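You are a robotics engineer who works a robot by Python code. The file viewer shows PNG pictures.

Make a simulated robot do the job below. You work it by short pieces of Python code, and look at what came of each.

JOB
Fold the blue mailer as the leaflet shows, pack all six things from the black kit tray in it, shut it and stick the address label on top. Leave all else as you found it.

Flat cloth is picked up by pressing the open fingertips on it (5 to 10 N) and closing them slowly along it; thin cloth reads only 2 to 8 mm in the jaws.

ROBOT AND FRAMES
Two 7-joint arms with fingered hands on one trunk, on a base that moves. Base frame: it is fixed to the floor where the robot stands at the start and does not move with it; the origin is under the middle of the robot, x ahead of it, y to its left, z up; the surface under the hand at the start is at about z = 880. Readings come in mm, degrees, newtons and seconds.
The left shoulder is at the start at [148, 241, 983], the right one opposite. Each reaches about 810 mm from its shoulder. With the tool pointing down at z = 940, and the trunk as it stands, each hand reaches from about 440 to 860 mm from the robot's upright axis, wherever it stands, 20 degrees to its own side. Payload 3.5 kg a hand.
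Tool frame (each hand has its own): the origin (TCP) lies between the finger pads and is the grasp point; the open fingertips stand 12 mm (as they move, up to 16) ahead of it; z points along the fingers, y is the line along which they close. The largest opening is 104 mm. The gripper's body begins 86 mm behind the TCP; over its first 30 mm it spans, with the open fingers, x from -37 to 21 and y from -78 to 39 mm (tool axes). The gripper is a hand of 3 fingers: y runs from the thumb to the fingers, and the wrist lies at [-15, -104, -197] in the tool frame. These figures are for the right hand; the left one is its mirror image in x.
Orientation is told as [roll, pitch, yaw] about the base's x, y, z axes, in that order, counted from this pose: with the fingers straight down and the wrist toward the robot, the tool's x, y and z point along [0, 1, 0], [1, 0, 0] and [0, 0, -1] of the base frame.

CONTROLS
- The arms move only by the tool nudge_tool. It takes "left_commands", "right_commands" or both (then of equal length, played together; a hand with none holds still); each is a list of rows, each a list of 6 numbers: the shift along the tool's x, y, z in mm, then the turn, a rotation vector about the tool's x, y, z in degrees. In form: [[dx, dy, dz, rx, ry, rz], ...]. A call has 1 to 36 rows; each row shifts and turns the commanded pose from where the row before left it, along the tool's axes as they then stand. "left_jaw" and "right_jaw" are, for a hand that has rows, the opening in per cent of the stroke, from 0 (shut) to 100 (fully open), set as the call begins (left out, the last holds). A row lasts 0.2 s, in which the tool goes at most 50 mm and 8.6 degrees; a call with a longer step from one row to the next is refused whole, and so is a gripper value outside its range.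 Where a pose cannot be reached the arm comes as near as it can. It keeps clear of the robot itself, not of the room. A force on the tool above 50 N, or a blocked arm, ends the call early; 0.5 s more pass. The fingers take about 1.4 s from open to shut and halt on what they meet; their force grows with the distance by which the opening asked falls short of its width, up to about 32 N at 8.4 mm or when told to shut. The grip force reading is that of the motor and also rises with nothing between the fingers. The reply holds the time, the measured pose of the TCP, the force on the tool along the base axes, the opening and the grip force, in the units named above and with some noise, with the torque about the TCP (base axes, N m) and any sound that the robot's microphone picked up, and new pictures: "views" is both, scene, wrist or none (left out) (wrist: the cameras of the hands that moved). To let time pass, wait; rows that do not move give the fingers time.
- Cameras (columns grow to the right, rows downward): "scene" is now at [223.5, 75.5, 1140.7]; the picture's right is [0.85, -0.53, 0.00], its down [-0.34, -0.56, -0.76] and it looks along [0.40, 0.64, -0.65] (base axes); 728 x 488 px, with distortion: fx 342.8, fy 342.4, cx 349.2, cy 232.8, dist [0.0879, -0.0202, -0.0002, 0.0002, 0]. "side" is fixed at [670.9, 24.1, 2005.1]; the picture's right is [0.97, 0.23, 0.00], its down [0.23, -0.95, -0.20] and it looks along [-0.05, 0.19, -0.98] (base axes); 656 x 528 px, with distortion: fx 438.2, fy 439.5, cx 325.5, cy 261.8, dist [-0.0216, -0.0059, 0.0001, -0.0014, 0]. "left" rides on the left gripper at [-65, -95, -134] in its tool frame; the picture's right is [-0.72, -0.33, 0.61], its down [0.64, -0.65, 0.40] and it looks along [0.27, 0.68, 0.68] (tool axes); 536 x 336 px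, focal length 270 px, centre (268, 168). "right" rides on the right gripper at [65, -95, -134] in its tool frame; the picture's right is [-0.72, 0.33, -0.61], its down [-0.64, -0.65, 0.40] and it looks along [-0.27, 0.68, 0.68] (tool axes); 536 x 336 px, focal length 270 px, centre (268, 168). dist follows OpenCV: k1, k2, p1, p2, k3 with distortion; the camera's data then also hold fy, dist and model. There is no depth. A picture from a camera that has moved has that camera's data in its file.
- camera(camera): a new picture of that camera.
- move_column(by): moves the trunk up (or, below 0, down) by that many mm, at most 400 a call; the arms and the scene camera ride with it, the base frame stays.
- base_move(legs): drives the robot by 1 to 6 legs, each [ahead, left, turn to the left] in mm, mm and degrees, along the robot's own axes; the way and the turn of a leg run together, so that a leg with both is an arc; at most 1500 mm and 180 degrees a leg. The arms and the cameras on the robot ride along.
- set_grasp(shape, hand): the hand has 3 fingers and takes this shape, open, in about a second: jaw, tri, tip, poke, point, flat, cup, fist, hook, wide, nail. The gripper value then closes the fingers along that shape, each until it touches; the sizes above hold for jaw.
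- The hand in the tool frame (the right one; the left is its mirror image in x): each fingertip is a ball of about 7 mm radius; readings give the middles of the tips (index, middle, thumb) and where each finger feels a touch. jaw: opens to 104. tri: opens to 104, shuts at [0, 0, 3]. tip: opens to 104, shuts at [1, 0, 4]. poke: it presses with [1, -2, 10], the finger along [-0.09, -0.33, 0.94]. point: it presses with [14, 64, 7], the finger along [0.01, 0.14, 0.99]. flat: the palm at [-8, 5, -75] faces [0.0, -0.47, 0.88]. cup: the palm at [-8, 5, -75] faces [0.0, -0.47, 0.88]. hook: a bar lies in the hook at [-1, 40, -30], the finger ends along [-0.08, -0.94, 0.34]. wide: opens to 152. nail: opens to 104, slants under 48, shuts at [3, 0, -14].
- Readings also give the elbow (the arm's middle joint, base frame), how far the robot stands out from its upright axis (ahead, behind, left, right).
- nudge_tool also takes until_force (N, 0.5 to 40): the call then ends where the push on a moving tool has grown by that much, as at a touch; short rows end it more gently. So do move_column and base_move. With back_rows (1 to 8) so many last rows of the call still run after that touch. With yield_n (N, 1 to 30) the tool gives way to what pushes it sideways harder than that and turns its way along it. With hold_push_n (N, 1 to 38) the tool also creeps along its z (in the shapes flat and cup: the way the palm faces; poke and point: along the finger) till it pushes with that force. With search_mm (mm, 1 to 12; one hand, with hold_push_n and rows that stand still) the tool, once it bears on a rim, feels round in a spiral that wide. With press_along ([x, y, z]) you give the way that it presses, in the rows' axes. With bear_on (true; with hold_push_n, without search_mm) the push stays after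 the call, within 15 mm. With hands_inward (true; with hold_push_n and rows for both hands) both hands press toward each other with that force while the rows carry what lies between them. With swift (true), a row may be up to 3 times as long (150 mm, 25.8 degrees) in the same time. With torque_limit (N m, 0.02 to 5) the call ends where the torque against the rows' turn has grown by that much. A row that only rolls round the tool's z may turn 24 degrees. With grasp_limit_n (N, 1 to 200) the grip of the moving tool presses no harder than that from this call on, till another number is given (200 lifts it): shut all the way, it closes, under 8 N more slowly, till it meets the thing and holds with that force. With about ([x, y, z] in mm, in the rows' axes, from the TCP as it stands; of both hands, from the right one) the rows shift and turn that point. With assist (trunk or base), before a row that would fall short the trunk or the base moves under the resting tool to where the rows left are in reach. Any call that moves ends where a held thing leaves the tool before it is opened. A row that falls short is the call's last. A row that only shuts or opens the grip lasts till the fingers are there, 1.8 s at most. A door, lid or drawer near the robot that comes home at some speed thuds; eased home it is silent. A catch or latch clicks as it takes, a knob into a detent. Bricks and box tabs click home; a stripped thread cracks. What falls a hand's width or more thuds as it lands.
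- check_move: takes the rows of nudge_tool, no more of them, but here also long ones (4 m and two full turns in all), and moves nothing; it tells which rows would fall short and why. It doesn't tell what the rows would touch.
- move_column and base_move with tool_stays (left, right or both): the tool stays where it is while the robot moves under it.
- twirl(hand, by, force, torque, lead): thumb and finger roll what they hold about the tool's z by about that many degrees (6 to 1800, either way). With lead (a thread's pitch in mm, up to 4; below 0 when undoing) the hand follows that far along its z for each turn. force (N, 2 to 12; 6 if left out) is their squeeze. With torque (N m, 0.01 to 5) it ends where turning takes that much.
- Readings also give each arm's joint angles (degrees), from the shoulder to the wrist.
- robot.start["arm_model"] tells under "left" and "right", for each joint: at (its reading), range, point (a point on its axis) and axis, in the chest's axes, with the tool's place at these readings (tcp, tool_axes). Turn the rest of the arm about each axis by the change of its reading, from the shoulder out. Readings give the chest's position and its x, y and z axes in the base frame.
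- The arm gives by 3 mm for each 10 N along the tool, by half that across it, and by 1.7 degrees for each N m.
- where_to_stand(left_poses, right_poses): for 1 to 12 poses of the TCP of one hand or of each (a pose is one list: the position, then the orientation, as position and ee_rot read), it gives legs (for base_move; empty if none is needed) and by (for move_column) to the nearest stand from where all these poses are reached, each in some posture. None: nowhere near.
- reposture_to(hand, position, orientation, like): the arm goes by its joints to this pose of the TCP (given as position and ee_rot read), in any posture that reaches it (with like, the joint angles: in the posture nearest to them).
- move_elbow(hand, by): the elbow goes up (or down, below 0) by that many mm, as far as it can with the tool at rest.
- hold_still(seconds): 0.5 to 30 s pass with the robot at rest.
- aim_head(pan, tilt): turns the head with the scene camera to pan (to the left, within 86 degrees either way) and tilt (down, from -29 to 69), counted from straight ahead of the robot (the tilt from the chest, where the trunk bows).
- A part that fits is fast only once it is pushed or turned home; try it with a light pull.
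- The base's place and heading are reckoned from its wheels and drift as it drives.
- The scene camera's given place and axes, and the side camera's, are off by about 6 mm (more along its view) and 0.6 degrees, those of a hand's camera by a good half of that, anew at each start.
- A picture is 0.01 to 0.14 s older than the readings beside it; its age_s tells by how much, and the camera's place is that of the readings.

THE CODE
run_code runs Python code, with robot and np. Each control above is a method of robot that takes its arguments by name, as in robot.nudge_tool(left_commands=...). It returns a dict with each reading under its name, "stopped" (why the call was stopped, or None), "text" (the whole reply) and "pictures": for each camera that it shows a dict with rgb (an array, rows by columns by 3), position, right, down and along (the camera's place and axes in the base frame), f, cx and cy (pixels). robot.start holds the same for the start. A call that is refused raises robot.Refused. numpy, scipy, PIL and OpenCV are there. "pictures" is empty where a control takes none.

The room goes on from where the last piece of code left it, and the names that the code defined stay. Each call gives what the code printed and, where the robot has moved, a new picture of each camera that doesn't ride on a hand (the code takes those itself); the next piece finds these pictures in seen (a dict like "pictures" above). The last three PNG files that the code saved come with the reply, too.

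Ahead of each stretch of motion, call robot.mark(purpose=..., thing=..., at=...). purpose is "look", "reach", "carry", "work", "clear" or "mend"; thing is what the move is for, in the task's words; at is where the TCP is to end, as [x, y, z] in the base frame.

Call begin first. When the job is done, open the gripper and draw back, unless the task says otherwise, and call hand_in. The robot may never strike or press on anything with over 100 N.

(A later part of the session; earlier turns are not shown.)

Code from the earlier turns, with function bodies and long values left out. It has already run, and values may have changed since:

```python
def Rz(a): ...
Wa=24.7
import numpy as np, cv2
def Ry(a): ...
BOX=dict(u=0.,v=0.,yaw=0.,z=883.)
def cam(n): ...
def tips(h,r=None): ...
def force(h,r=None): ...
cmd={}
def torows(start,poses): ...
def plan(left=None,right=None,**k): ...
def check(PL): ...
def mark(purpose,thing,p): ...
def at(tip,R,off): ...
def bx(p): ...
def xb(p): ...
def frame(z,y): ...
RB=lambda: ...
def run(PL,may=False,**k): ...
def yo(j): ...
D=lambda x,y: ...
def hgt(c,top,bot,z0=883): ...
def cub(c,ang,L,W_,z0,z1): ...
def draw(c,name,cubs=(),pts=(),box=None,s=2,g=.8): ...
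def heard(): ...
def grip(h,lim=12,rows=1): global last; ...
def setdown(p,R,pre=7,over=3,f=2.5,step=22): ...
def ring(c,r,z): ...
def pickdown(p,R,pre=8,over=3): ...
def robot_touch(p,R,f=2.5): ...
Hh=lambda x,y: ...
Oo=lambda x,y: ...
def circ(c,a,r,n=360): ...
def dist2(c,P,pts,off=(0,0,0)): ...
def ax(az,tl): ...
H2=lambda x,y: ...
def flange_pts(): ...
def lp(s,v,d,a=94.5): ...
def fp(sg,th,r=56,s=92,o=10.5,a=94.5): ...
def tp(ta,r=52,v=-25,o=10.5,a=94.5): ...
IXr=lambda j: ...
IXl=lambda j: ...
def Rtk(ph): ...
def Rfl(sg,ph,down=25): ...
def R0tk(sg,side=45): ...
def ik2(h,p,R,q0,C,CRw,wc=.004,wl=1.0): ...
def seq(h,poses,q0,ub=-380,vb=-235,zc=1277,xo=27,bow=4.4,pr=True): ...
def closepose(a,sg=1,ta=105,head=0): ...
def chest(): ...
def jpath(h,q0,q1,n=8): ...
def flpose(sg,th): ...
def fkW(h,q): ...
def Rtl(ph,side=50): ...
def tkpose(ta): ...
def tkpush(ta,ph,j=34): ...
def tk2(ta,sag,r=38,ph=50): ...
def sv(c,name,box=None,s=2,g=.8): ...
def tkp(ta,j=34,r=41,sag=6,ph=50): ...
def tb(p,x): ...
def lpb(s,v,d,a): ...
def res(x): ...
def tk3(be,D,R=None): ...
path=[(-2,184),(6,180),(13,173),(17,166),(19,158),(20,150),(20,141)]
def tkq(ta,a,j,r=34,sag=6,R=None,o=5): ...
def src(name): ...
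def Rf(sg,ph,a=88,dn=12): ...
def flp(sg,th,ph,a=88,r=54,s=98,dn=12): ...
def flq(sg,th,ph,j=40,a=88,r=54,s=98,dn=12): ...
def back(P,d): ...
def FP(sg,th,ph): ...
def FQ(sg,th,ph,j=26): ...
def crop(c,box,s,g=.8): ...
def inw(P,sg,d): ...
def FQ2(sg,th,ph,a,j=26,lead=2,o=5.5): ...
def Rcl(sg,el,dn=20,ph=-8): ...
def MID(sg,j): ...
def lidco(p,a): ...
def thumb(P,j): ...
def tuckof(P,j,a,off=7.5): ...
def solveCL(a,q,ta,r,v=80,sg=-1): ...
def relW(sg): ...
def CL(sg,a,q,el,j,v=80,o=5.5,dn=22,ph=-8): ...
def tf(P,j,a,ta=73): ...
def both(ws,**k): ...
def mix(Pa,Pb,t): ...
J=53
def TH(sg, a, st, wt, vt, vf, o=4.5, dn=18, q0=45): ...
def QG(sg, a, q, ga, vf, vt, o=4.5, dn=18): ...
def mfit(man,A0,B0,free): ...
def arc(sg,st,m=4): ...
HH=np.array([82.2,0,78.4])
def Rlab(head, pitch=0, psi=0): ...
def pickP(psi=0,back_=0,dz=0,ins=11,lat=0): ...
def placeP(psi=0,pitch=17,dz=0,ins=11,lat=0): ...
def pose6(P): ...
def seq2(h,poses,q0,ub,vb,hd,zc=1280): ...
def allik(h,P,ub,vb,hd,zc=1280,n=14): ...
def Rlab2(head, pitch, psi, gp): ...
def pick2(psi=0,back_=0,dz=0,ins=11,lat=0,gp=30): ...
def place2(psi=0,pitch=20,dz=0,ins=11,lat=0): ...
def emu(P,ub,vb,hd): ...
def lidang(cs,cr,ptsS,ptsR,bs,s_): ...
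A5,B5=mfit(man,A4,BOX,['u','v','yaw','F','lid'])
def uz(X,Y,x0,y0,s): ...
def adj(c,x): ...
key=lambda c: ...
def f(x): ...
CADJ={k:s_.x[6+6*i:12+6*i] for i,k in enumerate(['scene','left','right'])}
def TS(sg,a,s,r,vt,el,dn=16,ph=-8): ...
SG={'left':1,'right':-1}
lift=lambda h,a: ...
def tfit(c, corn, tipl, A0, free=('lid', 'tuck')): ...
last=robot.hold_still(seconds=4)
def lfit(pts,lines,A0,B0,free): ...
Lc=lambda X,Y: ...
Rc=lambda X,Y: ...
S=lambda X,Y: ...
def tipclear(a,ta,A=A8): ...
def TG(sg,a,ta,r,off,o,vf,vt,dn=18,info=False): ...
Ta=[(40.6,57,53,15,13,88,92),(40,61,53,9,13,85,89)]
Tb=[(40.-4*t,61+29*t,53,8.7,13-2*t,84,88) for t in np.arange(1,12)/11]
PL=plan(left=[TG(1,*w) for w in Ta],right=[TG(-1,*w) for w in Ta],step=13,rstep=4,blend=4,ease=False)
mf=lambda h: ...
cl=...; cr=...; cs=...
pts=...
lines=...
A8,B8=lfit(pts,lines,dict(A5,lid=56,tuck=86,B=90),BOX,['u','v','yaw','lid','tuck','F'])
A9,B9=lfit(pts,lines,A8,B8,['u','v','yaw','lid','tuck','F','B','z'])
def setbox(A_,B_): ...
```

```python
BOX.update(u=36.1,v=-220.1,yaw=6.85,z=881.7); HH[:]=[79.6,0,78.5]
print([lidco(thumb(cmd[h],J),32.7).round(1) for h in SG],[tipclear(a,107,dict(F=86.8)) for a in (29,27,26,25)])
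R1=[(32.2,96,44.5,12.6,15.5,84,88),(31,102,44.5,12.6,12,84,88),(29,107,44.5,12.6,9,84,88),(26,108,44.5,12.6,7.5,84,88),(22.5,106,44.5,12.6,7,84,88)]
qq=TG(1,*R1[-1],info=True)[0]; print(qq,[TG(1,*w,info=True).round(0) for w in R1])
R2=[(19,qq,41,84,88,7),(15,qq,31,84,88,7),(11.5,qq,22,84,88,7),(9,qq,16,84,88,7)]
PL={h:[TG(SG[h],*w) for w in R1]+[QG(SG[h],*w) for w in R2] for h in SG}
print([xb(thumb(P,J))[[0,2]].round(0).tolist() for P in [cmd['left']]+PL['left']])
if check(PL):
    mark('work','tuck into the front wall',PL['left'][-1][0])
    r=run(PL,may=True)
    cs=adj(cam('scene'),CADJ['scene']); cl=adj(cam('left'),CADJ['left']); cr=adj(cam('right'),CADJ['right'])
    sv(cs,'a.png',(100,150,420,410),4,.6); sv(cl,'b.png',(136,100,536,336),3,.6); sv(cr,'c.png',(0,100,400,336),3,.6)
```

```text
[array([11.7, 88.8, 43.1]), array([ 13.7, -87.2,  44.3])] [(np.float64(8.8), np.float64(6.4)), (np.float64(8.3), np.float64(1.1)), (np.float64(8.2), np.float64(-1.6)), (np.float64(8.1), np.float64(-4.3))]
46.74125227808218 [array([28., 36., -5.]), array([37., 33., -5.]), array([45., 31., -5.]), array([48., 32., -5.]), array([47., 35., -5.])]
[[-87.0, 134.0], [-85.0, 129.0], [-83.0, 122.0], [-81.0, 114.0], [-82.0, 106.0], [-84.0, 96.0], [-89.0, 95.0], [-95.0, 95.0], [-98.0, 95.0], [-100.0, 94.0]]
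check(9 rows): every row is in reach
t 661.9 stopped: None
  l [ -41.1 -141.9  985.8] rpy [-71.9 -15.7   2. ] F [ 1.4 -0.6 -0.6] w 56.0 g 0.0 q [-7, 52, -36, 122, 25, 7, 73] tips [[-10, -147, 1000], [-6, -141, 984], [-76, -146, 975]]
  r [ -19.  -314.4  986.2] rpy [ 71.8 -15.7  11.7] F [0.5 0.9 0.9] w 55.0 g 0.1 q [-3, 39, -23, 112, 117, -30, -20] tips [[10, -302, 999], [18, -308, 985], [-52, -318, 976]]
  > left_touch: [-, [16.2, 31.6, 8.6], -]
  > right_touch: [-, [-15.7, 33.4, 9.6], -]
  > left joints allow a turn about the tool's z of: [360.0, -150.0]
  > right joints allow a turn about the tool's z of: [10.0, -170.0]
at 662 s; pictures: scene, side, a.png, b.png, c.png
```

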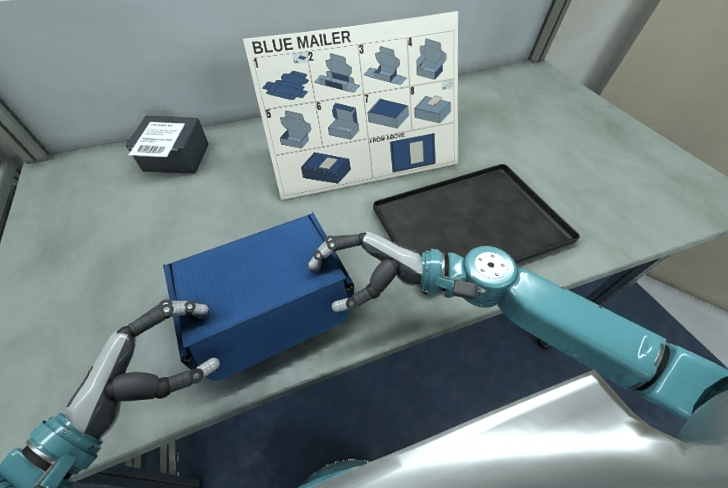

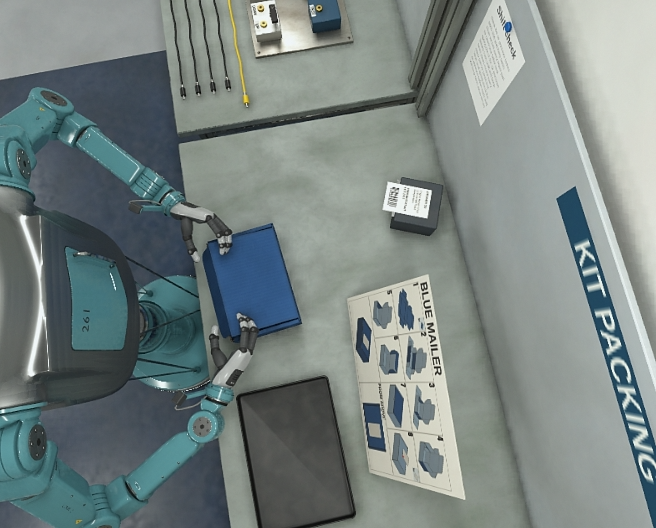

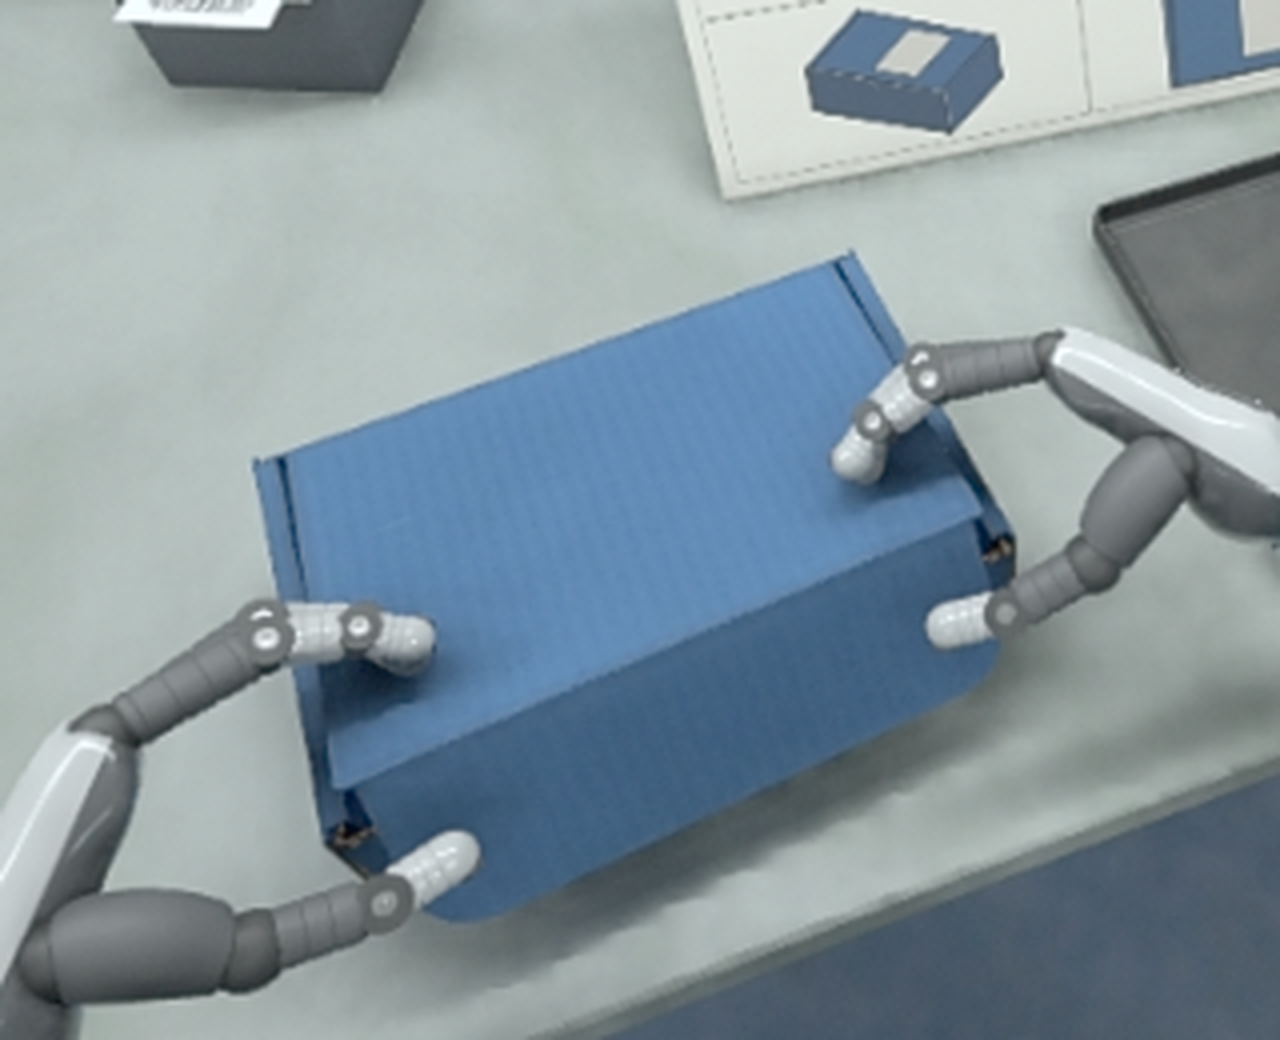

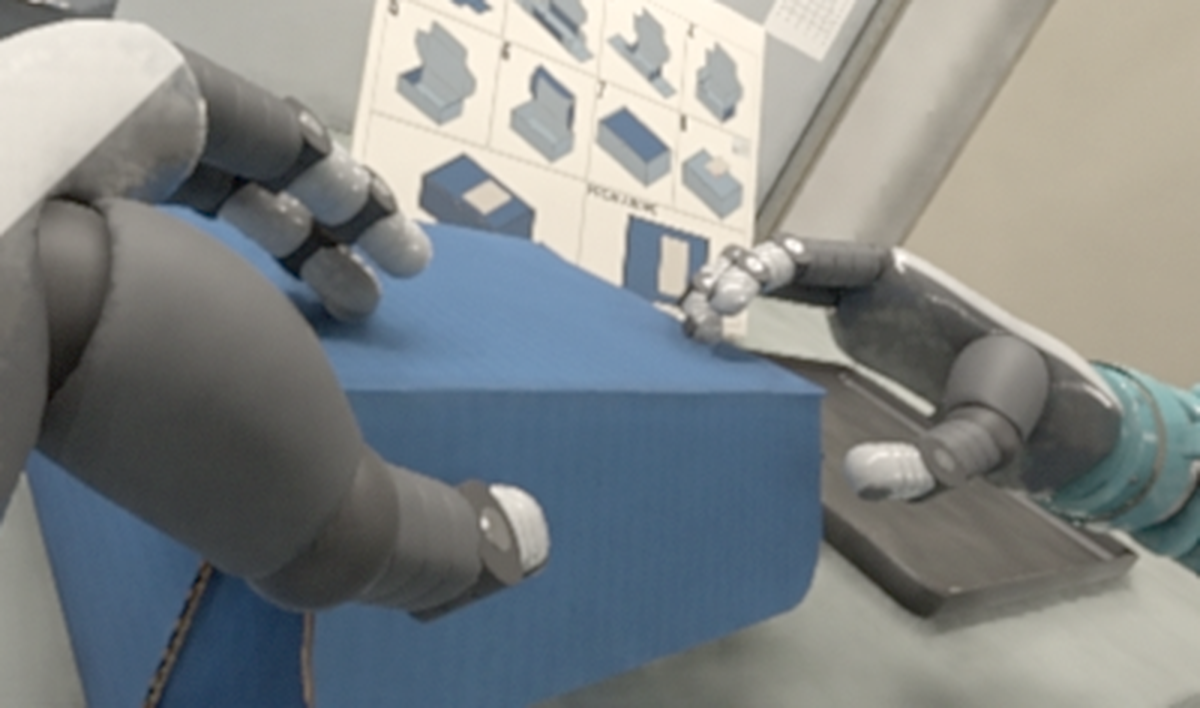

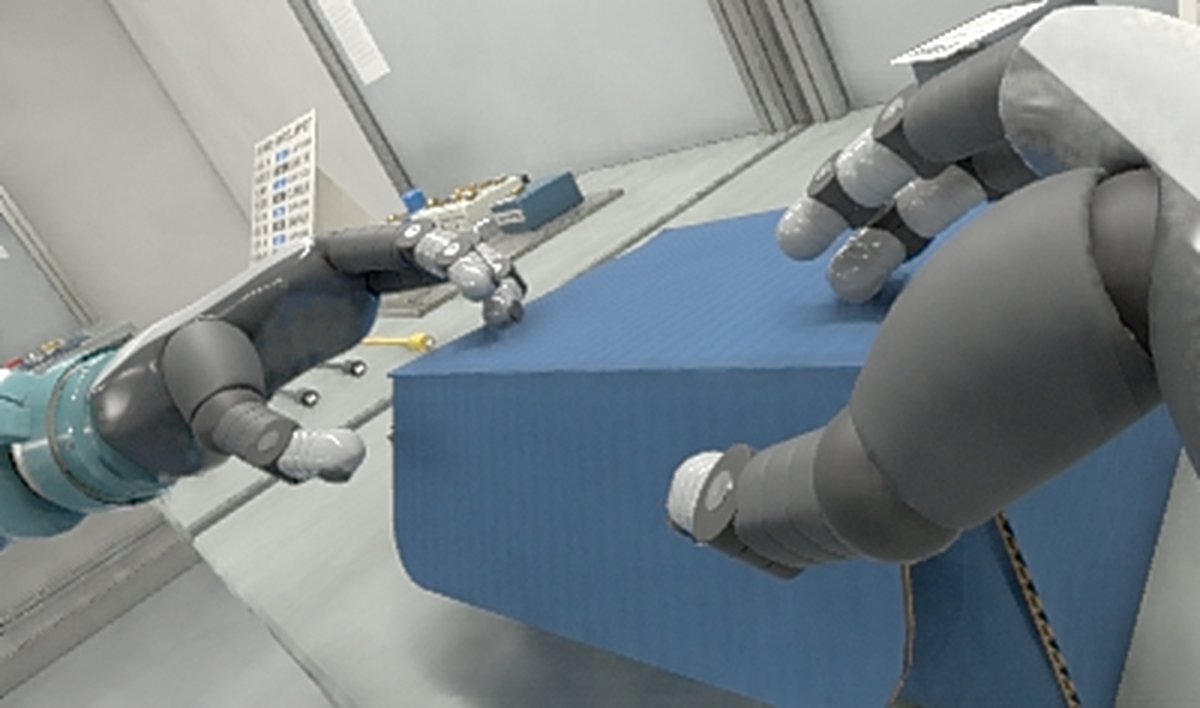

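```python
pts=[(cs,'SL',(81,203),S(254,461)),(cs,'SR',(81,-203),S(852,250)),(cs,'lid',(318,114),S(335,790)),(cs,'lid',(318,-114),S(984,513)),(cs,'F',(-159.5,122),S(340,841)),(cs,'F',(-159.5,-122),S(1009,548)),
(cl,'tuck',(318,-110),Lc(820,395)),(cr,'tuck',(318,110),Rc(395,376))]
lines=[(cs,'tuck',(390,90),(390,-90),[S(520,908),S(940,703)]),(cl,'tuck',(390,90),(390,-90),[Lc(560,698),Lc(780,617)]),(cr,'tuck',(390,90),(390,-90),[Rc(440,596),Rc(730,700)]),(cl,'SL',(-81,124.5),(-81,203),[Lc(203,575),Lc(152,700)]),(cr,'SR',(-81,-124.5),(-81,-203),[Rc(1005,525),Rc(1068,700)])]
A8,B8=lfit(pts,lines,dict(A5,lid=83,tuck=70,B=90.5,F=88),BOX,['u','v','yaw','lid','tuck','F'])
print(setbox(A8,B8),BOX,HH)
def brace(gap,v=-72,z=62,yw=-90,tilt=12,lean=20,j=53):
    # left index fingertip behind the back wall
    R=RB()@Ry(tilt)@Rz(yw)@Ry(-lean)@frame([0,0,-1],[1,0,0]); return at(bx([82.5+7+gap,v,z]),R,[-6,yo(j),4])
for yw,tilt,lean in ((-90,12,0),(-90,12,20),(-75,15,10),(-85,5,15)):
    P=brace(0,yw=yw,tilt=tilt,lean=lean); print(yw,tilt,lean,[xb(P[0]+P[1]@p).round(0).tolist() for p in ([-6,34.6,4],[11,34.6,4],[0,-35.4,2.5],[-65,-95,-134],[15,-104,-197])])
    print(robot.check_move(left_commands=torows(cmd['left'],[(cmd['left'][0]+[60,30,120],cmd['left'][1]),(P[0]+[20,0,120],P[1]),P]))['text'])
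```

```text
a=7.1 {'u': 48.4, 'v': -219.2, 'yaw': 6.7, 'lid': 82.4, 'tuck': 65.6, 'F': 87.4} [ 0.6 -0.3 -0.5  0.5  0.4 -0.4 -0.6 -0.4 -0.8  0.5  0.2 -0.6 -0.  -0.1
  0.5  0.3 -0.1  1.1 -0.3  0.5  0.5 -0.8  0.5 -0.  -2.2  0.5]
7.0842720089741675 {'u': 48.42793350918058, 'v': -219.22243619331414, 'yaw': 6.722596714437721, 'z': 881.7} [80.31496696  0.         78.49701096]
-90 12 0 [[90.0, -72.0, 62.0], [106.0, -72.0, 58.0], [96.0, -2.0, 62.0], [60.0, 58.0, 209.0], [152.0, 67.0, 254.0]]
every row is in reach
left fingertips at the last pose, as now bent (base frame): [[576.0, 135.0, 943.0], [590.0, 144.0, 939.0], [544.0, 198.0, 943.0]]
-90 12 20 [[90.0, -72.0, 62.0], [106.0, -72.0, 58.0], [91.0, -6.0, 39.0], [50.0, 97.0, 158.0], [139.0, 127.0, 196.0]]
every row is in reach
left fingertips at the last pose, as now bent (base frame): [[576.0, 135.0, 943.0], [590.0, 144.0, 939.0], [542.0, 192.0, 919.0]]
-75 15 10 [[90.0, -72.0, 62.0], [105.0, -68.0, 58.0], [75.0, -4.0, 55.0], [26.0, 59.0, 196.0], [111.0, 99.0, 236.0]]
every row is in reach
left fingertips at the last pose, as now bent (base frame): [[576.0, 135.0, 943.0], [587.0, 147.0, 938.0], [527.0, 186.0, 935.0]]
-85 5 15 [[90.0, -72.0, 62.0], [106.0, -71.0, 61.0], [88.0, -4.0, 45.0], [26.0, 83.0, 168.0], [108.0, 115.0, 219.0]]
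every row is in reach
left fingertips at the last pose, as now bent (base frame): [[576.0, 135.0, 943.0], [589.0, 145.0, 941.0], [539.0, 193.0, 926.0]]
at 662 s; pictures: scene, side
```

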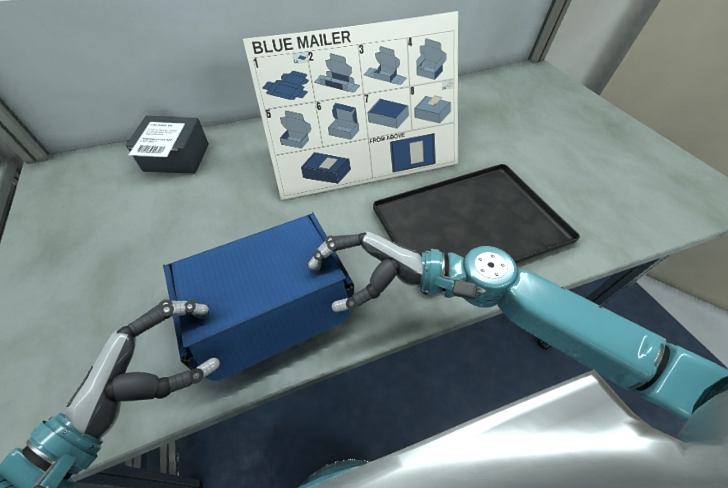

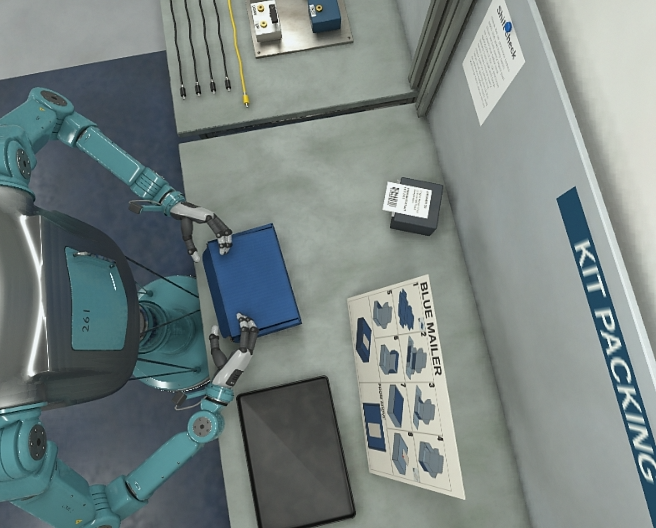

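```python
W1={h:[QG(SG[h],17,36,22,98,102,12),TS(SG[h],17,176,6,130,20),TS(SG[h],16,145,4,132,22)] for h in SG}
PL=plan(left=W1['left'],right=W1['right'],step=14,rstep=4,blend=5)
print([(lidco(thumb(P,J),16).round(0).tolist(),lidco(P[0]+P[1]@MID(1,J),16).round(0).tolist()) for P in [cmd['left']]+PL['left']])
if check(PL):
    mark('mend','lid of the mailer (tuck outside the front wall)',PL['left'][-1][0])
    run(PL,may=True)
    cs=adj(cam('scene'),CADJ['scene']); cl=adj(cam('left'),CADJ['left']); cr=adj(cam('right'),CADJ['right'])
    sv(cs,'a.png',(100,150,420,410),4,.6); sv(cl,'b.png',(136,100,536,336),3,.6); sv(cr,'c.png',(0,100,400,336),3,.6)
```

```text
[([31.0, 88.0, 38.0], [-34.0, 85.0, 10.0]), ([31.0, 92.0, 32.0], [-35.0, 88.0, 5.0]), ([30.0, 97.0, 20.0], [-35.0, 93.0, -6.0]), ([29.0, 105.0, 11.0], [-37.0, 100.0, -15.0]), ([24.0, 116.0, 7.0], [-41.0, 110.0, -22.0]), ([18.0, 128.0, 4.0], [-45.0, 120.0, -28.0]), ([7.0, 131.0, 3.0], [-56.0, 123.0, -30.0]), ([-6.0, 132.0, 4.0], [-68.0, 123.0, -30.0]), ([-13.0, 132.0, 4.0], [-75.0, 124.0, -30.0])]
check(8 rows): every row is in reach
t 664.2 stopped: None
  l [   7.6  -94.8 1010. ] rpy [-74.  -22.2  -1.5] F [-0.6 -0.3 -0.4] w 56.0 g 0.1 q [10, 61, -46, 112, 23, 23, 85] tips [[37, -101, 1027], [45, -96, 1012], [-26, -97, 996]]
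  r [  35.8 -350.3 1010. ] rpy [ 73.6 -21.6  14.8] F [ 0.5 -1.  -0.4] w 54.4 g 0.1 q [8, 36, -18, 99, 127, -45, -28] tips [[63, -337, 1026], [72, -340, 1012], [4, -356, 997]]
  > left joints allow a turn about the tool's z of: [360.0, -210.0]
  > right joints allow a turn about the tool's z of: [30.0, -130.0]
at 664 s; pictures: scene, side, a.png, b.png, c.png
```

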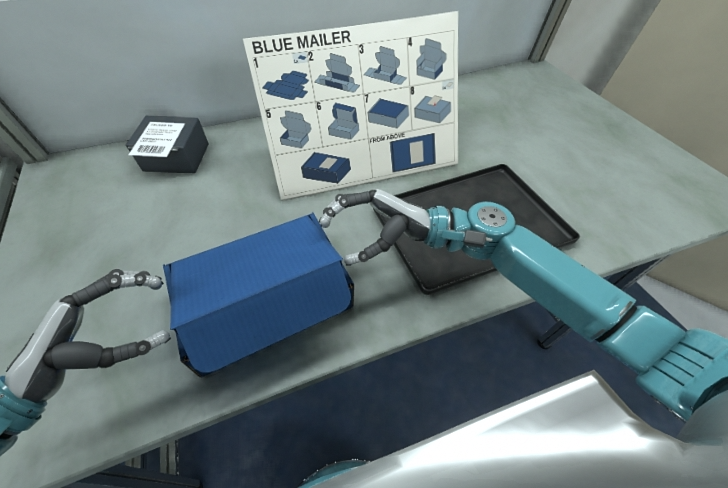

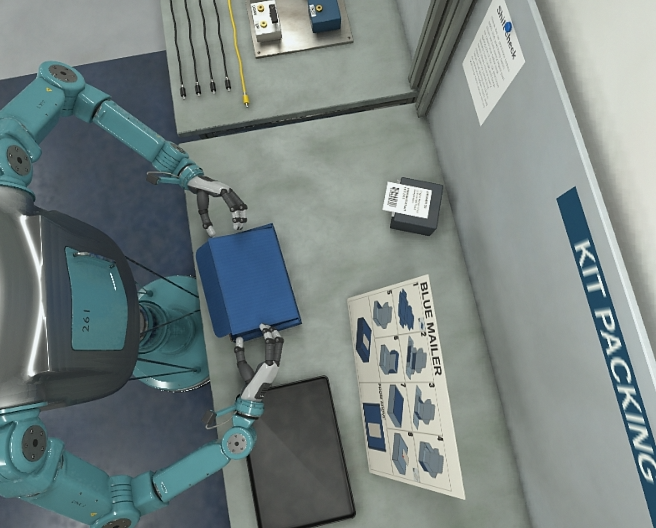

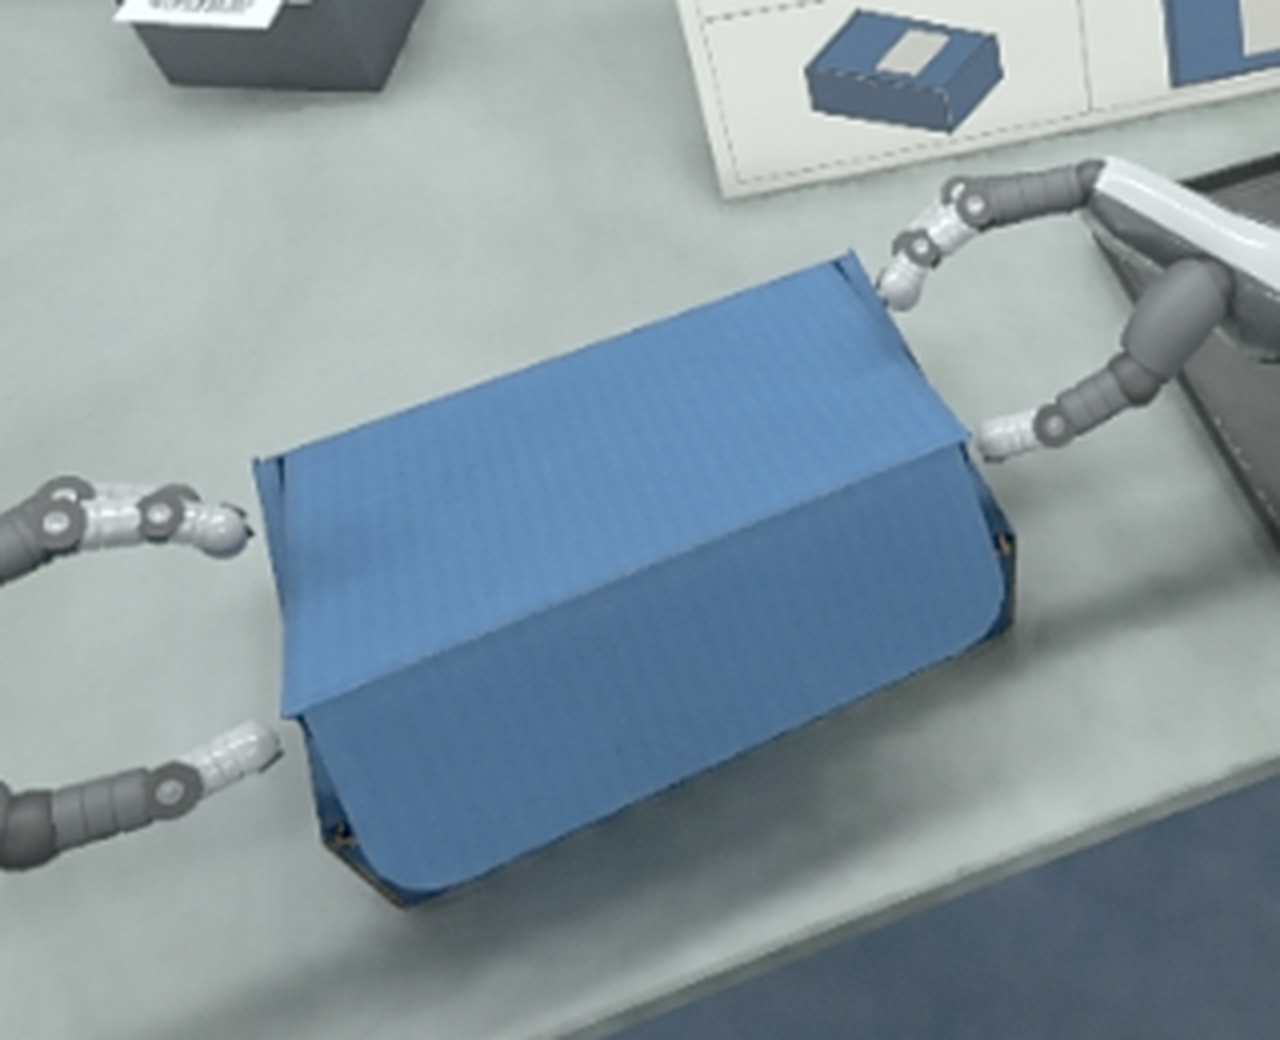

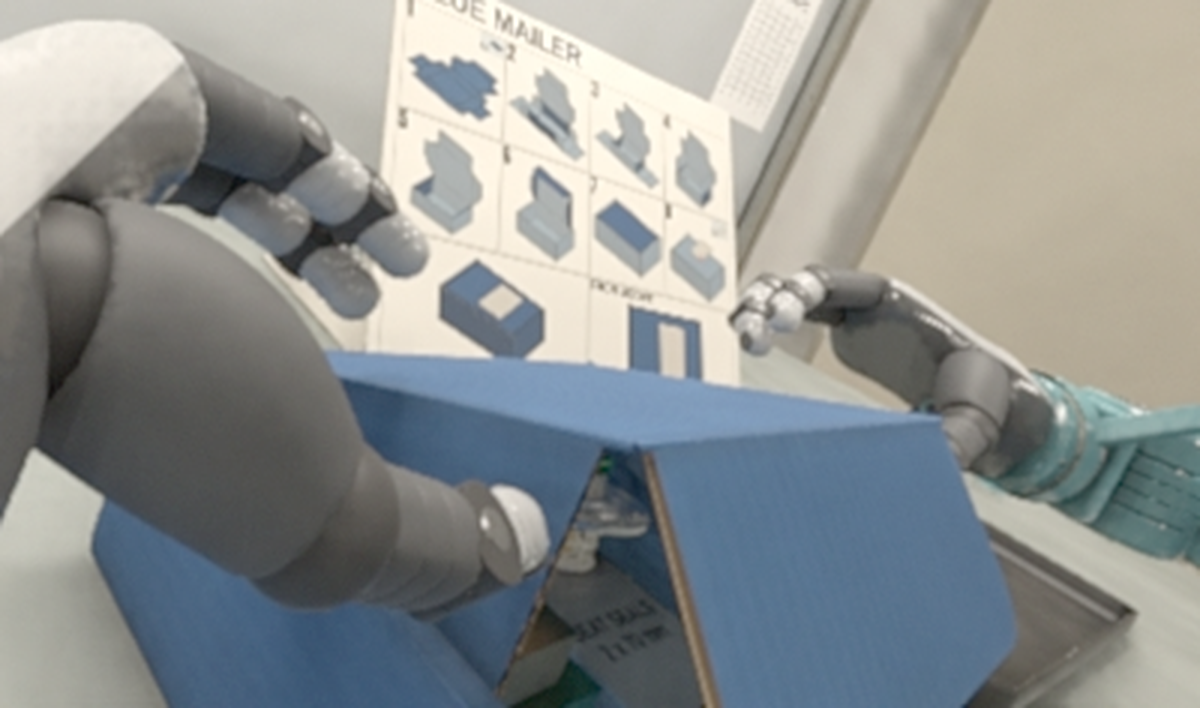

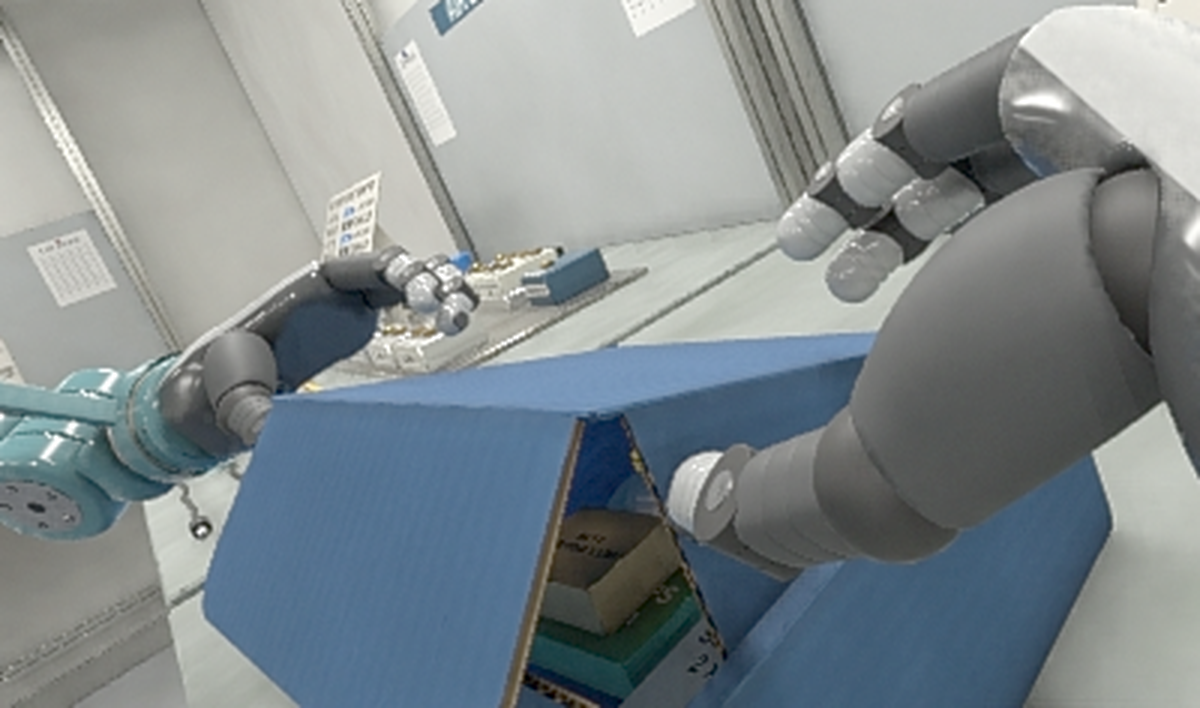

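```python
pts=[(cs,'SL',(81,203),S(254,461)),(cs,'SR',(81,-203),S(852,250)),(cs,'lid',(318,114),S(282,716)),(cs,'lid',(318,-114),S(970,437)),(cs,'F',(-159.5,122),S(340,841)),(cs,'F',(-159.5,-122),S(1009,548)),(cs,'F',(-81,122),S(402,906)),
(cl,'tuck',(318,-110),Lc(940,420)),(cr,'tuck',(318,110),Rc(275,398)),(cl,'tuck',(318,110),Lc(645,453)),(cr,'tuck',(318,-110),Rc(582,420))]
lines=[(cl,'tuck',(318,110),(375,110),[Lc(708,700)]),(cr,'tuck',(318,-110),(375,-110),[Rc(512,700)]),(cl,'tuck',(390,90),(390,-90),[Lc(970,700)]),(cr,'tuck',(390,90),(390,-90),[Rc(290,700)])]
A8,B8=lfit(pts,lines,dict(A5,lid=70,tuck=75,B=90.5,F=88),BOX,['u','v','yaw','lid','tuck','F'])
a0=setbox(A8,B8); print([lidco(tips(h)[2],a0).round(0) for h in SG])
```

```text
a=20.9 {'u': 48.9, 'v': -218.9, 'yaw': 6.8, 'lid': 68.6, 'tuck': 67.7, 'F': 87.0} [ 0.1 -0.4 -0.9  0.3  0.7  0.1 -0.4 -0.3 -1.   0.7  0.  -0.7  2.6 -0.4
 -1.2  1.4  0.9  2.5  0.3 -0.9 -1.1  0.8 -0.6  0.5 -2.3 -0.1]
[array([-15., 130.,  17.]), array([ -14., -130.,   16.])]
at 664 s; pictures: none, as the robot has not moved
```

```python
W1={h:[TS(SG[h],a0,143,4,129,22),TS(SG[h],a0,143,4,120.3,22)] for h in SG}
PL=plan(left=W1['left'],right=W1['right'],step=7,rstep=4,blend=2)
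Wl={h:[TS(SG[h],a,143,4,120,22) for a in np.linspace(a0,54,9)] for h in SG}
BR=dict(v=-82,z=62,yw=-88,tilt=12,lean=8)
Pb=brace(8,**BR); Pr=TS(1,53.5,143,4,134,22); Pm=mix(Pr,Pb,.45)
WL=[Pr,(bx([88,112,192]),Pm[1]),(Pb[0]+RB()@[8,15,65],Pb[1]),Pb]
WR=[TS(-1,53.5,143,4,132,22),TS(-1,47,175,18,133,19),TG(-1,41,68,50,17,15,114,126)]
ok=check(plan(left=W1['left']+Wl['left']+WL,right=W1['right']+Wl['right']+WR,step=25,rstep=6))
if ok:
    mark('mend','lid of the mailer',Wl['left'][-1][0])
    for h in PL: PL[h]=PL[h]+[PL[h][-1]]
    run(PL,may=True)
    if min(abs(force(h)[1]) for h in SG)>2:
        PL=plan(left=Wl['left'],right=Wl['right'],step=13,rstep=4)
        for h in PL: PL[h]=PL[h]+[PL[h][-1]]*9
        run(PL,may=True)
        sv(cam('scene'),'a.png',(100,150,420,410),4,.6)
```

```text
check(25 rows): every row is in reach
t 665.7 stopped: None
  l [  12.4 -104.6 1021.5] rpy [-73.8 -21.9  -1.6] F [-0.6  4.6  1.1] w 56.5 g 0.2 q [12, 61, -46, 113, 23, 20, 86] tips [[42, -111, 1039], [49, -106, 1024], [-21, -106, 1006]]
  r [  43.  -339.3 1020.2] rpy [ 73.4 -21.4  15.1] F [-0.3 -4.2 -0.2] w 55.5 g 0.1 q [10, 36, -20, 100, 125, -43, -25] tips [[70, -325, 1036], [79, -329, 1022], [10, -346, 1006]]
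  > left_touch: [-, -, [-3.1, -41.3, 12.2]]
  > right_touch: [-, -, [2.2, -41.2, 11.4]]
  > left joints allow a turn about the tool's z of: [360.0, -210.0]
  > right joints allow a turn about the tool's z of: [30.0, -140.0]
t 669.8 stopped: None
  l [  62.   -99.  1086.5] rpy [-73.7 -22.   -1.4] F [-1.   4.6  0.1] w 55.0 g 0.1 q [29, 64, -52, 115, 24, 14, 96] tips [[91, -105, 1104], [99, -100, 1089], [30, -101, 1072]]
  r [  88.8 -334.1 1086.1] rpy [ 73.3 -21.7  14.9] F [-0.1 -5.2 -0.4] w 54.6 g 0.0 q [23, 38, -24, 100, 121, -41, -12] tips [[116, -320, 1102], [125, -324, 1088], [58, -340, 1073]]
  > left_mean force: [-2.54, 3.74, -0.01]
  > left_touch: [-, -, [-3.4, -37.3, 11.6]]
  > right_mean force: [1.89, -4.01, -0.13]
  > right_touch: [-, -, [2.6, -36.7, 10.7]]
  > left joints allow a turn about the tool's z of: [360.0, -200.0]
  > right joints allow a turn about the tool's z of: [200.0, -100.0]
at 670 s; pictures: scene, side, a.png
```

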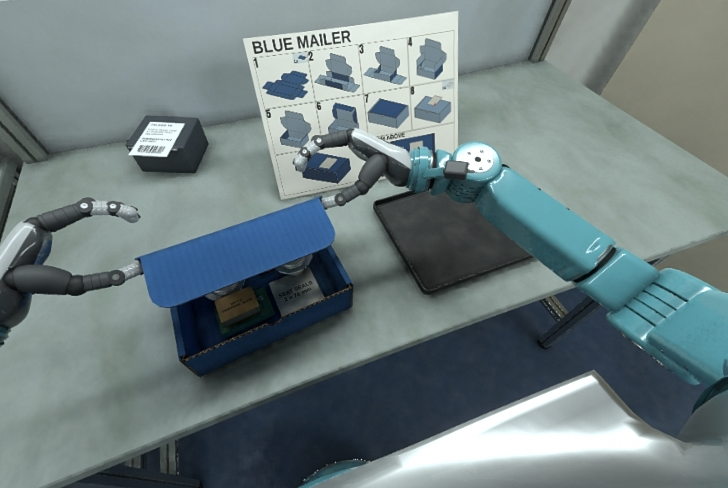

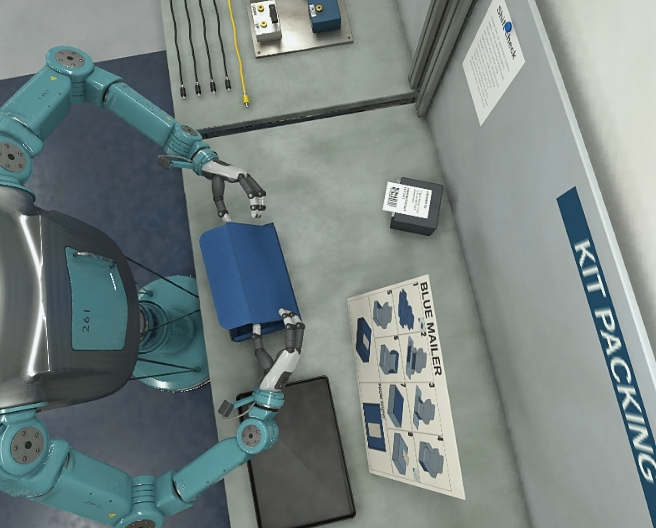

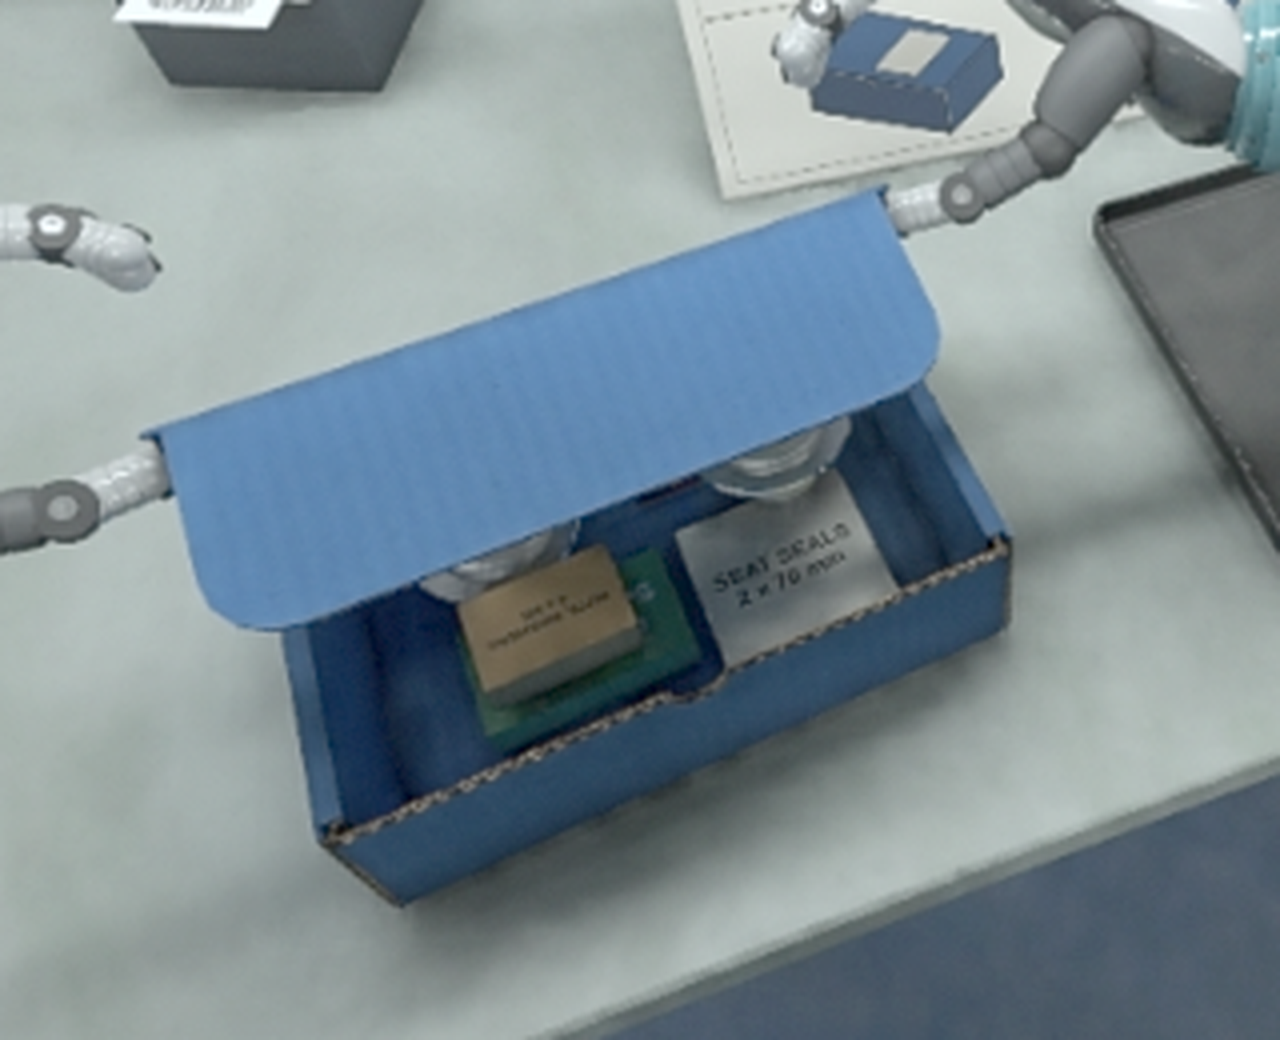

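```python
rel={h:[TS(SG[h],54,143,4,v_,22) for v_ in (125,133)] for h in SG}
pl=path(rel['left'][-1],WL[1:],step=32,rstep=7.3,blend=12); n=len(pl)
pr=path(rel['right'][-1],WR[1:],n=n,step=13,rstep=4,blend=5)
PL={'left':rel['left']+pl,'right':rel['right']+pr}
for P in PL['left'][::2]: print([xb(P[0]+P[1]@p).round(0).astype(int).tolist() for p in ([-6,34.6,4],[0,-35.4,2.5],[0,-55,-60],[-65,-95,-134],[15,-104,-197])])
print(n,check(PL))
```

```text
[[55, 113, 223], [-7, 125, 192], [-23, 188, 200], [-83, 250, 262], [-58, 330, 204]]
[[60, 118, 222], [0, 133, 190], [-14, 196, 200], [-73, 258, 263], [-43, 339, 208]]
[[78, 104, 218], [24, 133, 183], [18, 196, 202], [-38, 258, 268], [9, 339, 229]]
[[94, 92, 212], [49, 133, 177], [51, 193, 205], [-3, 253, 274], [59, 331, 252]]
[[104, 67, 200], [70, 119, 168], [76, 173, 204], [24, 231, 276], [99, 301, 271]]
[[105, 22, 177], [82, 83, 151], [92, 130, 195], [41, 186, 270], [124, 243, 282]]
[[105, -21, 154], [94, 46, 135], [106, 85, 186], [55, 136, 264], [144, 178, 292]]
[[105, -62, 129], [106, 7, 119], [117, 37, 177], [66, 85, 257], [157, 107, 299]]
[[99, -78, 77], [101, -9, 69], [113, 19, 127], [61, 67, 207], [152, 87, 250]]
check(18 rows): every row is in reach
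16 True
at 670 s; pictures: scene, side
```

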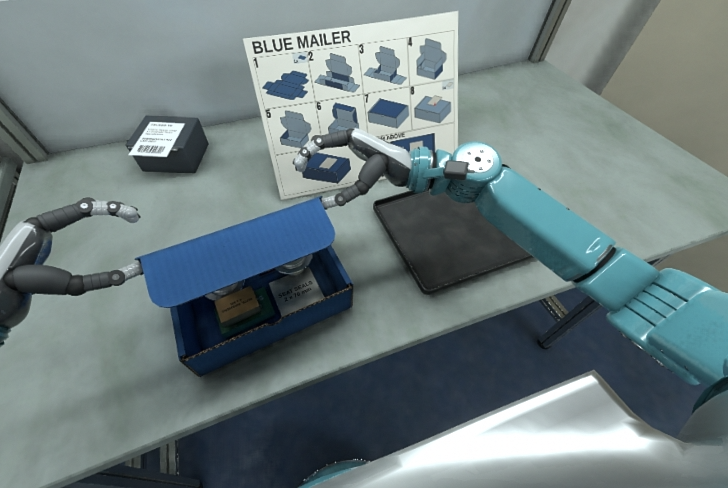

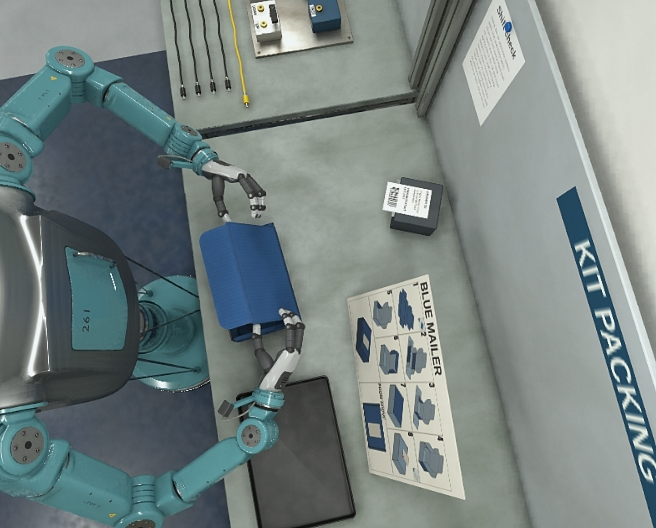

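```python
mark('reach','back wall of the mailer, to brace it',PL['left'][-1][0])
run(PL,may=True)
cs=adj(cam('scene'),CADJ['scene']); cl=adj(cam('left'),CADJ['left']); cr=adj(cam('right'),CADJ['right'])
sv(cs,'a.png',(100,150,420,410),4,.6); sv(cl,'b.png',(0,0,536,336),2.5,.6); sv(cr,'c.png',(0,100,400,336),3,.6)
```

```text
t 674.3 stopped: None
  l [ 156.  -253.8  941.5] rpy [-12.   -7.6 -79.8] F [-0.1  0.3 -0.4] w 54.7 g 0.1 q [82, 6, -104, 41, -37, 54, 114] tips [[155, -288, 943], [172, -287, 940], [149, -220, 934]]
  r [   7.2 -346.1 1069.1] rpy [ 71.8 -19.4  18.4] F [-0.3  0.   0.1] w 54.4 g 0.0 q [7, 46, -18, 114, 123, -38, -14] tips [[34, -330, 1084], [42, -334, 1070], [-24, -354, 1057]]
  > left joints allow a turn about the tool's z of: [10.0, -40.0]
  > right joints allow a turn about the tool's z of: [20.0, -160.0]
at 675 s; pictures: scene, side, a.png, b.png, c.png
```

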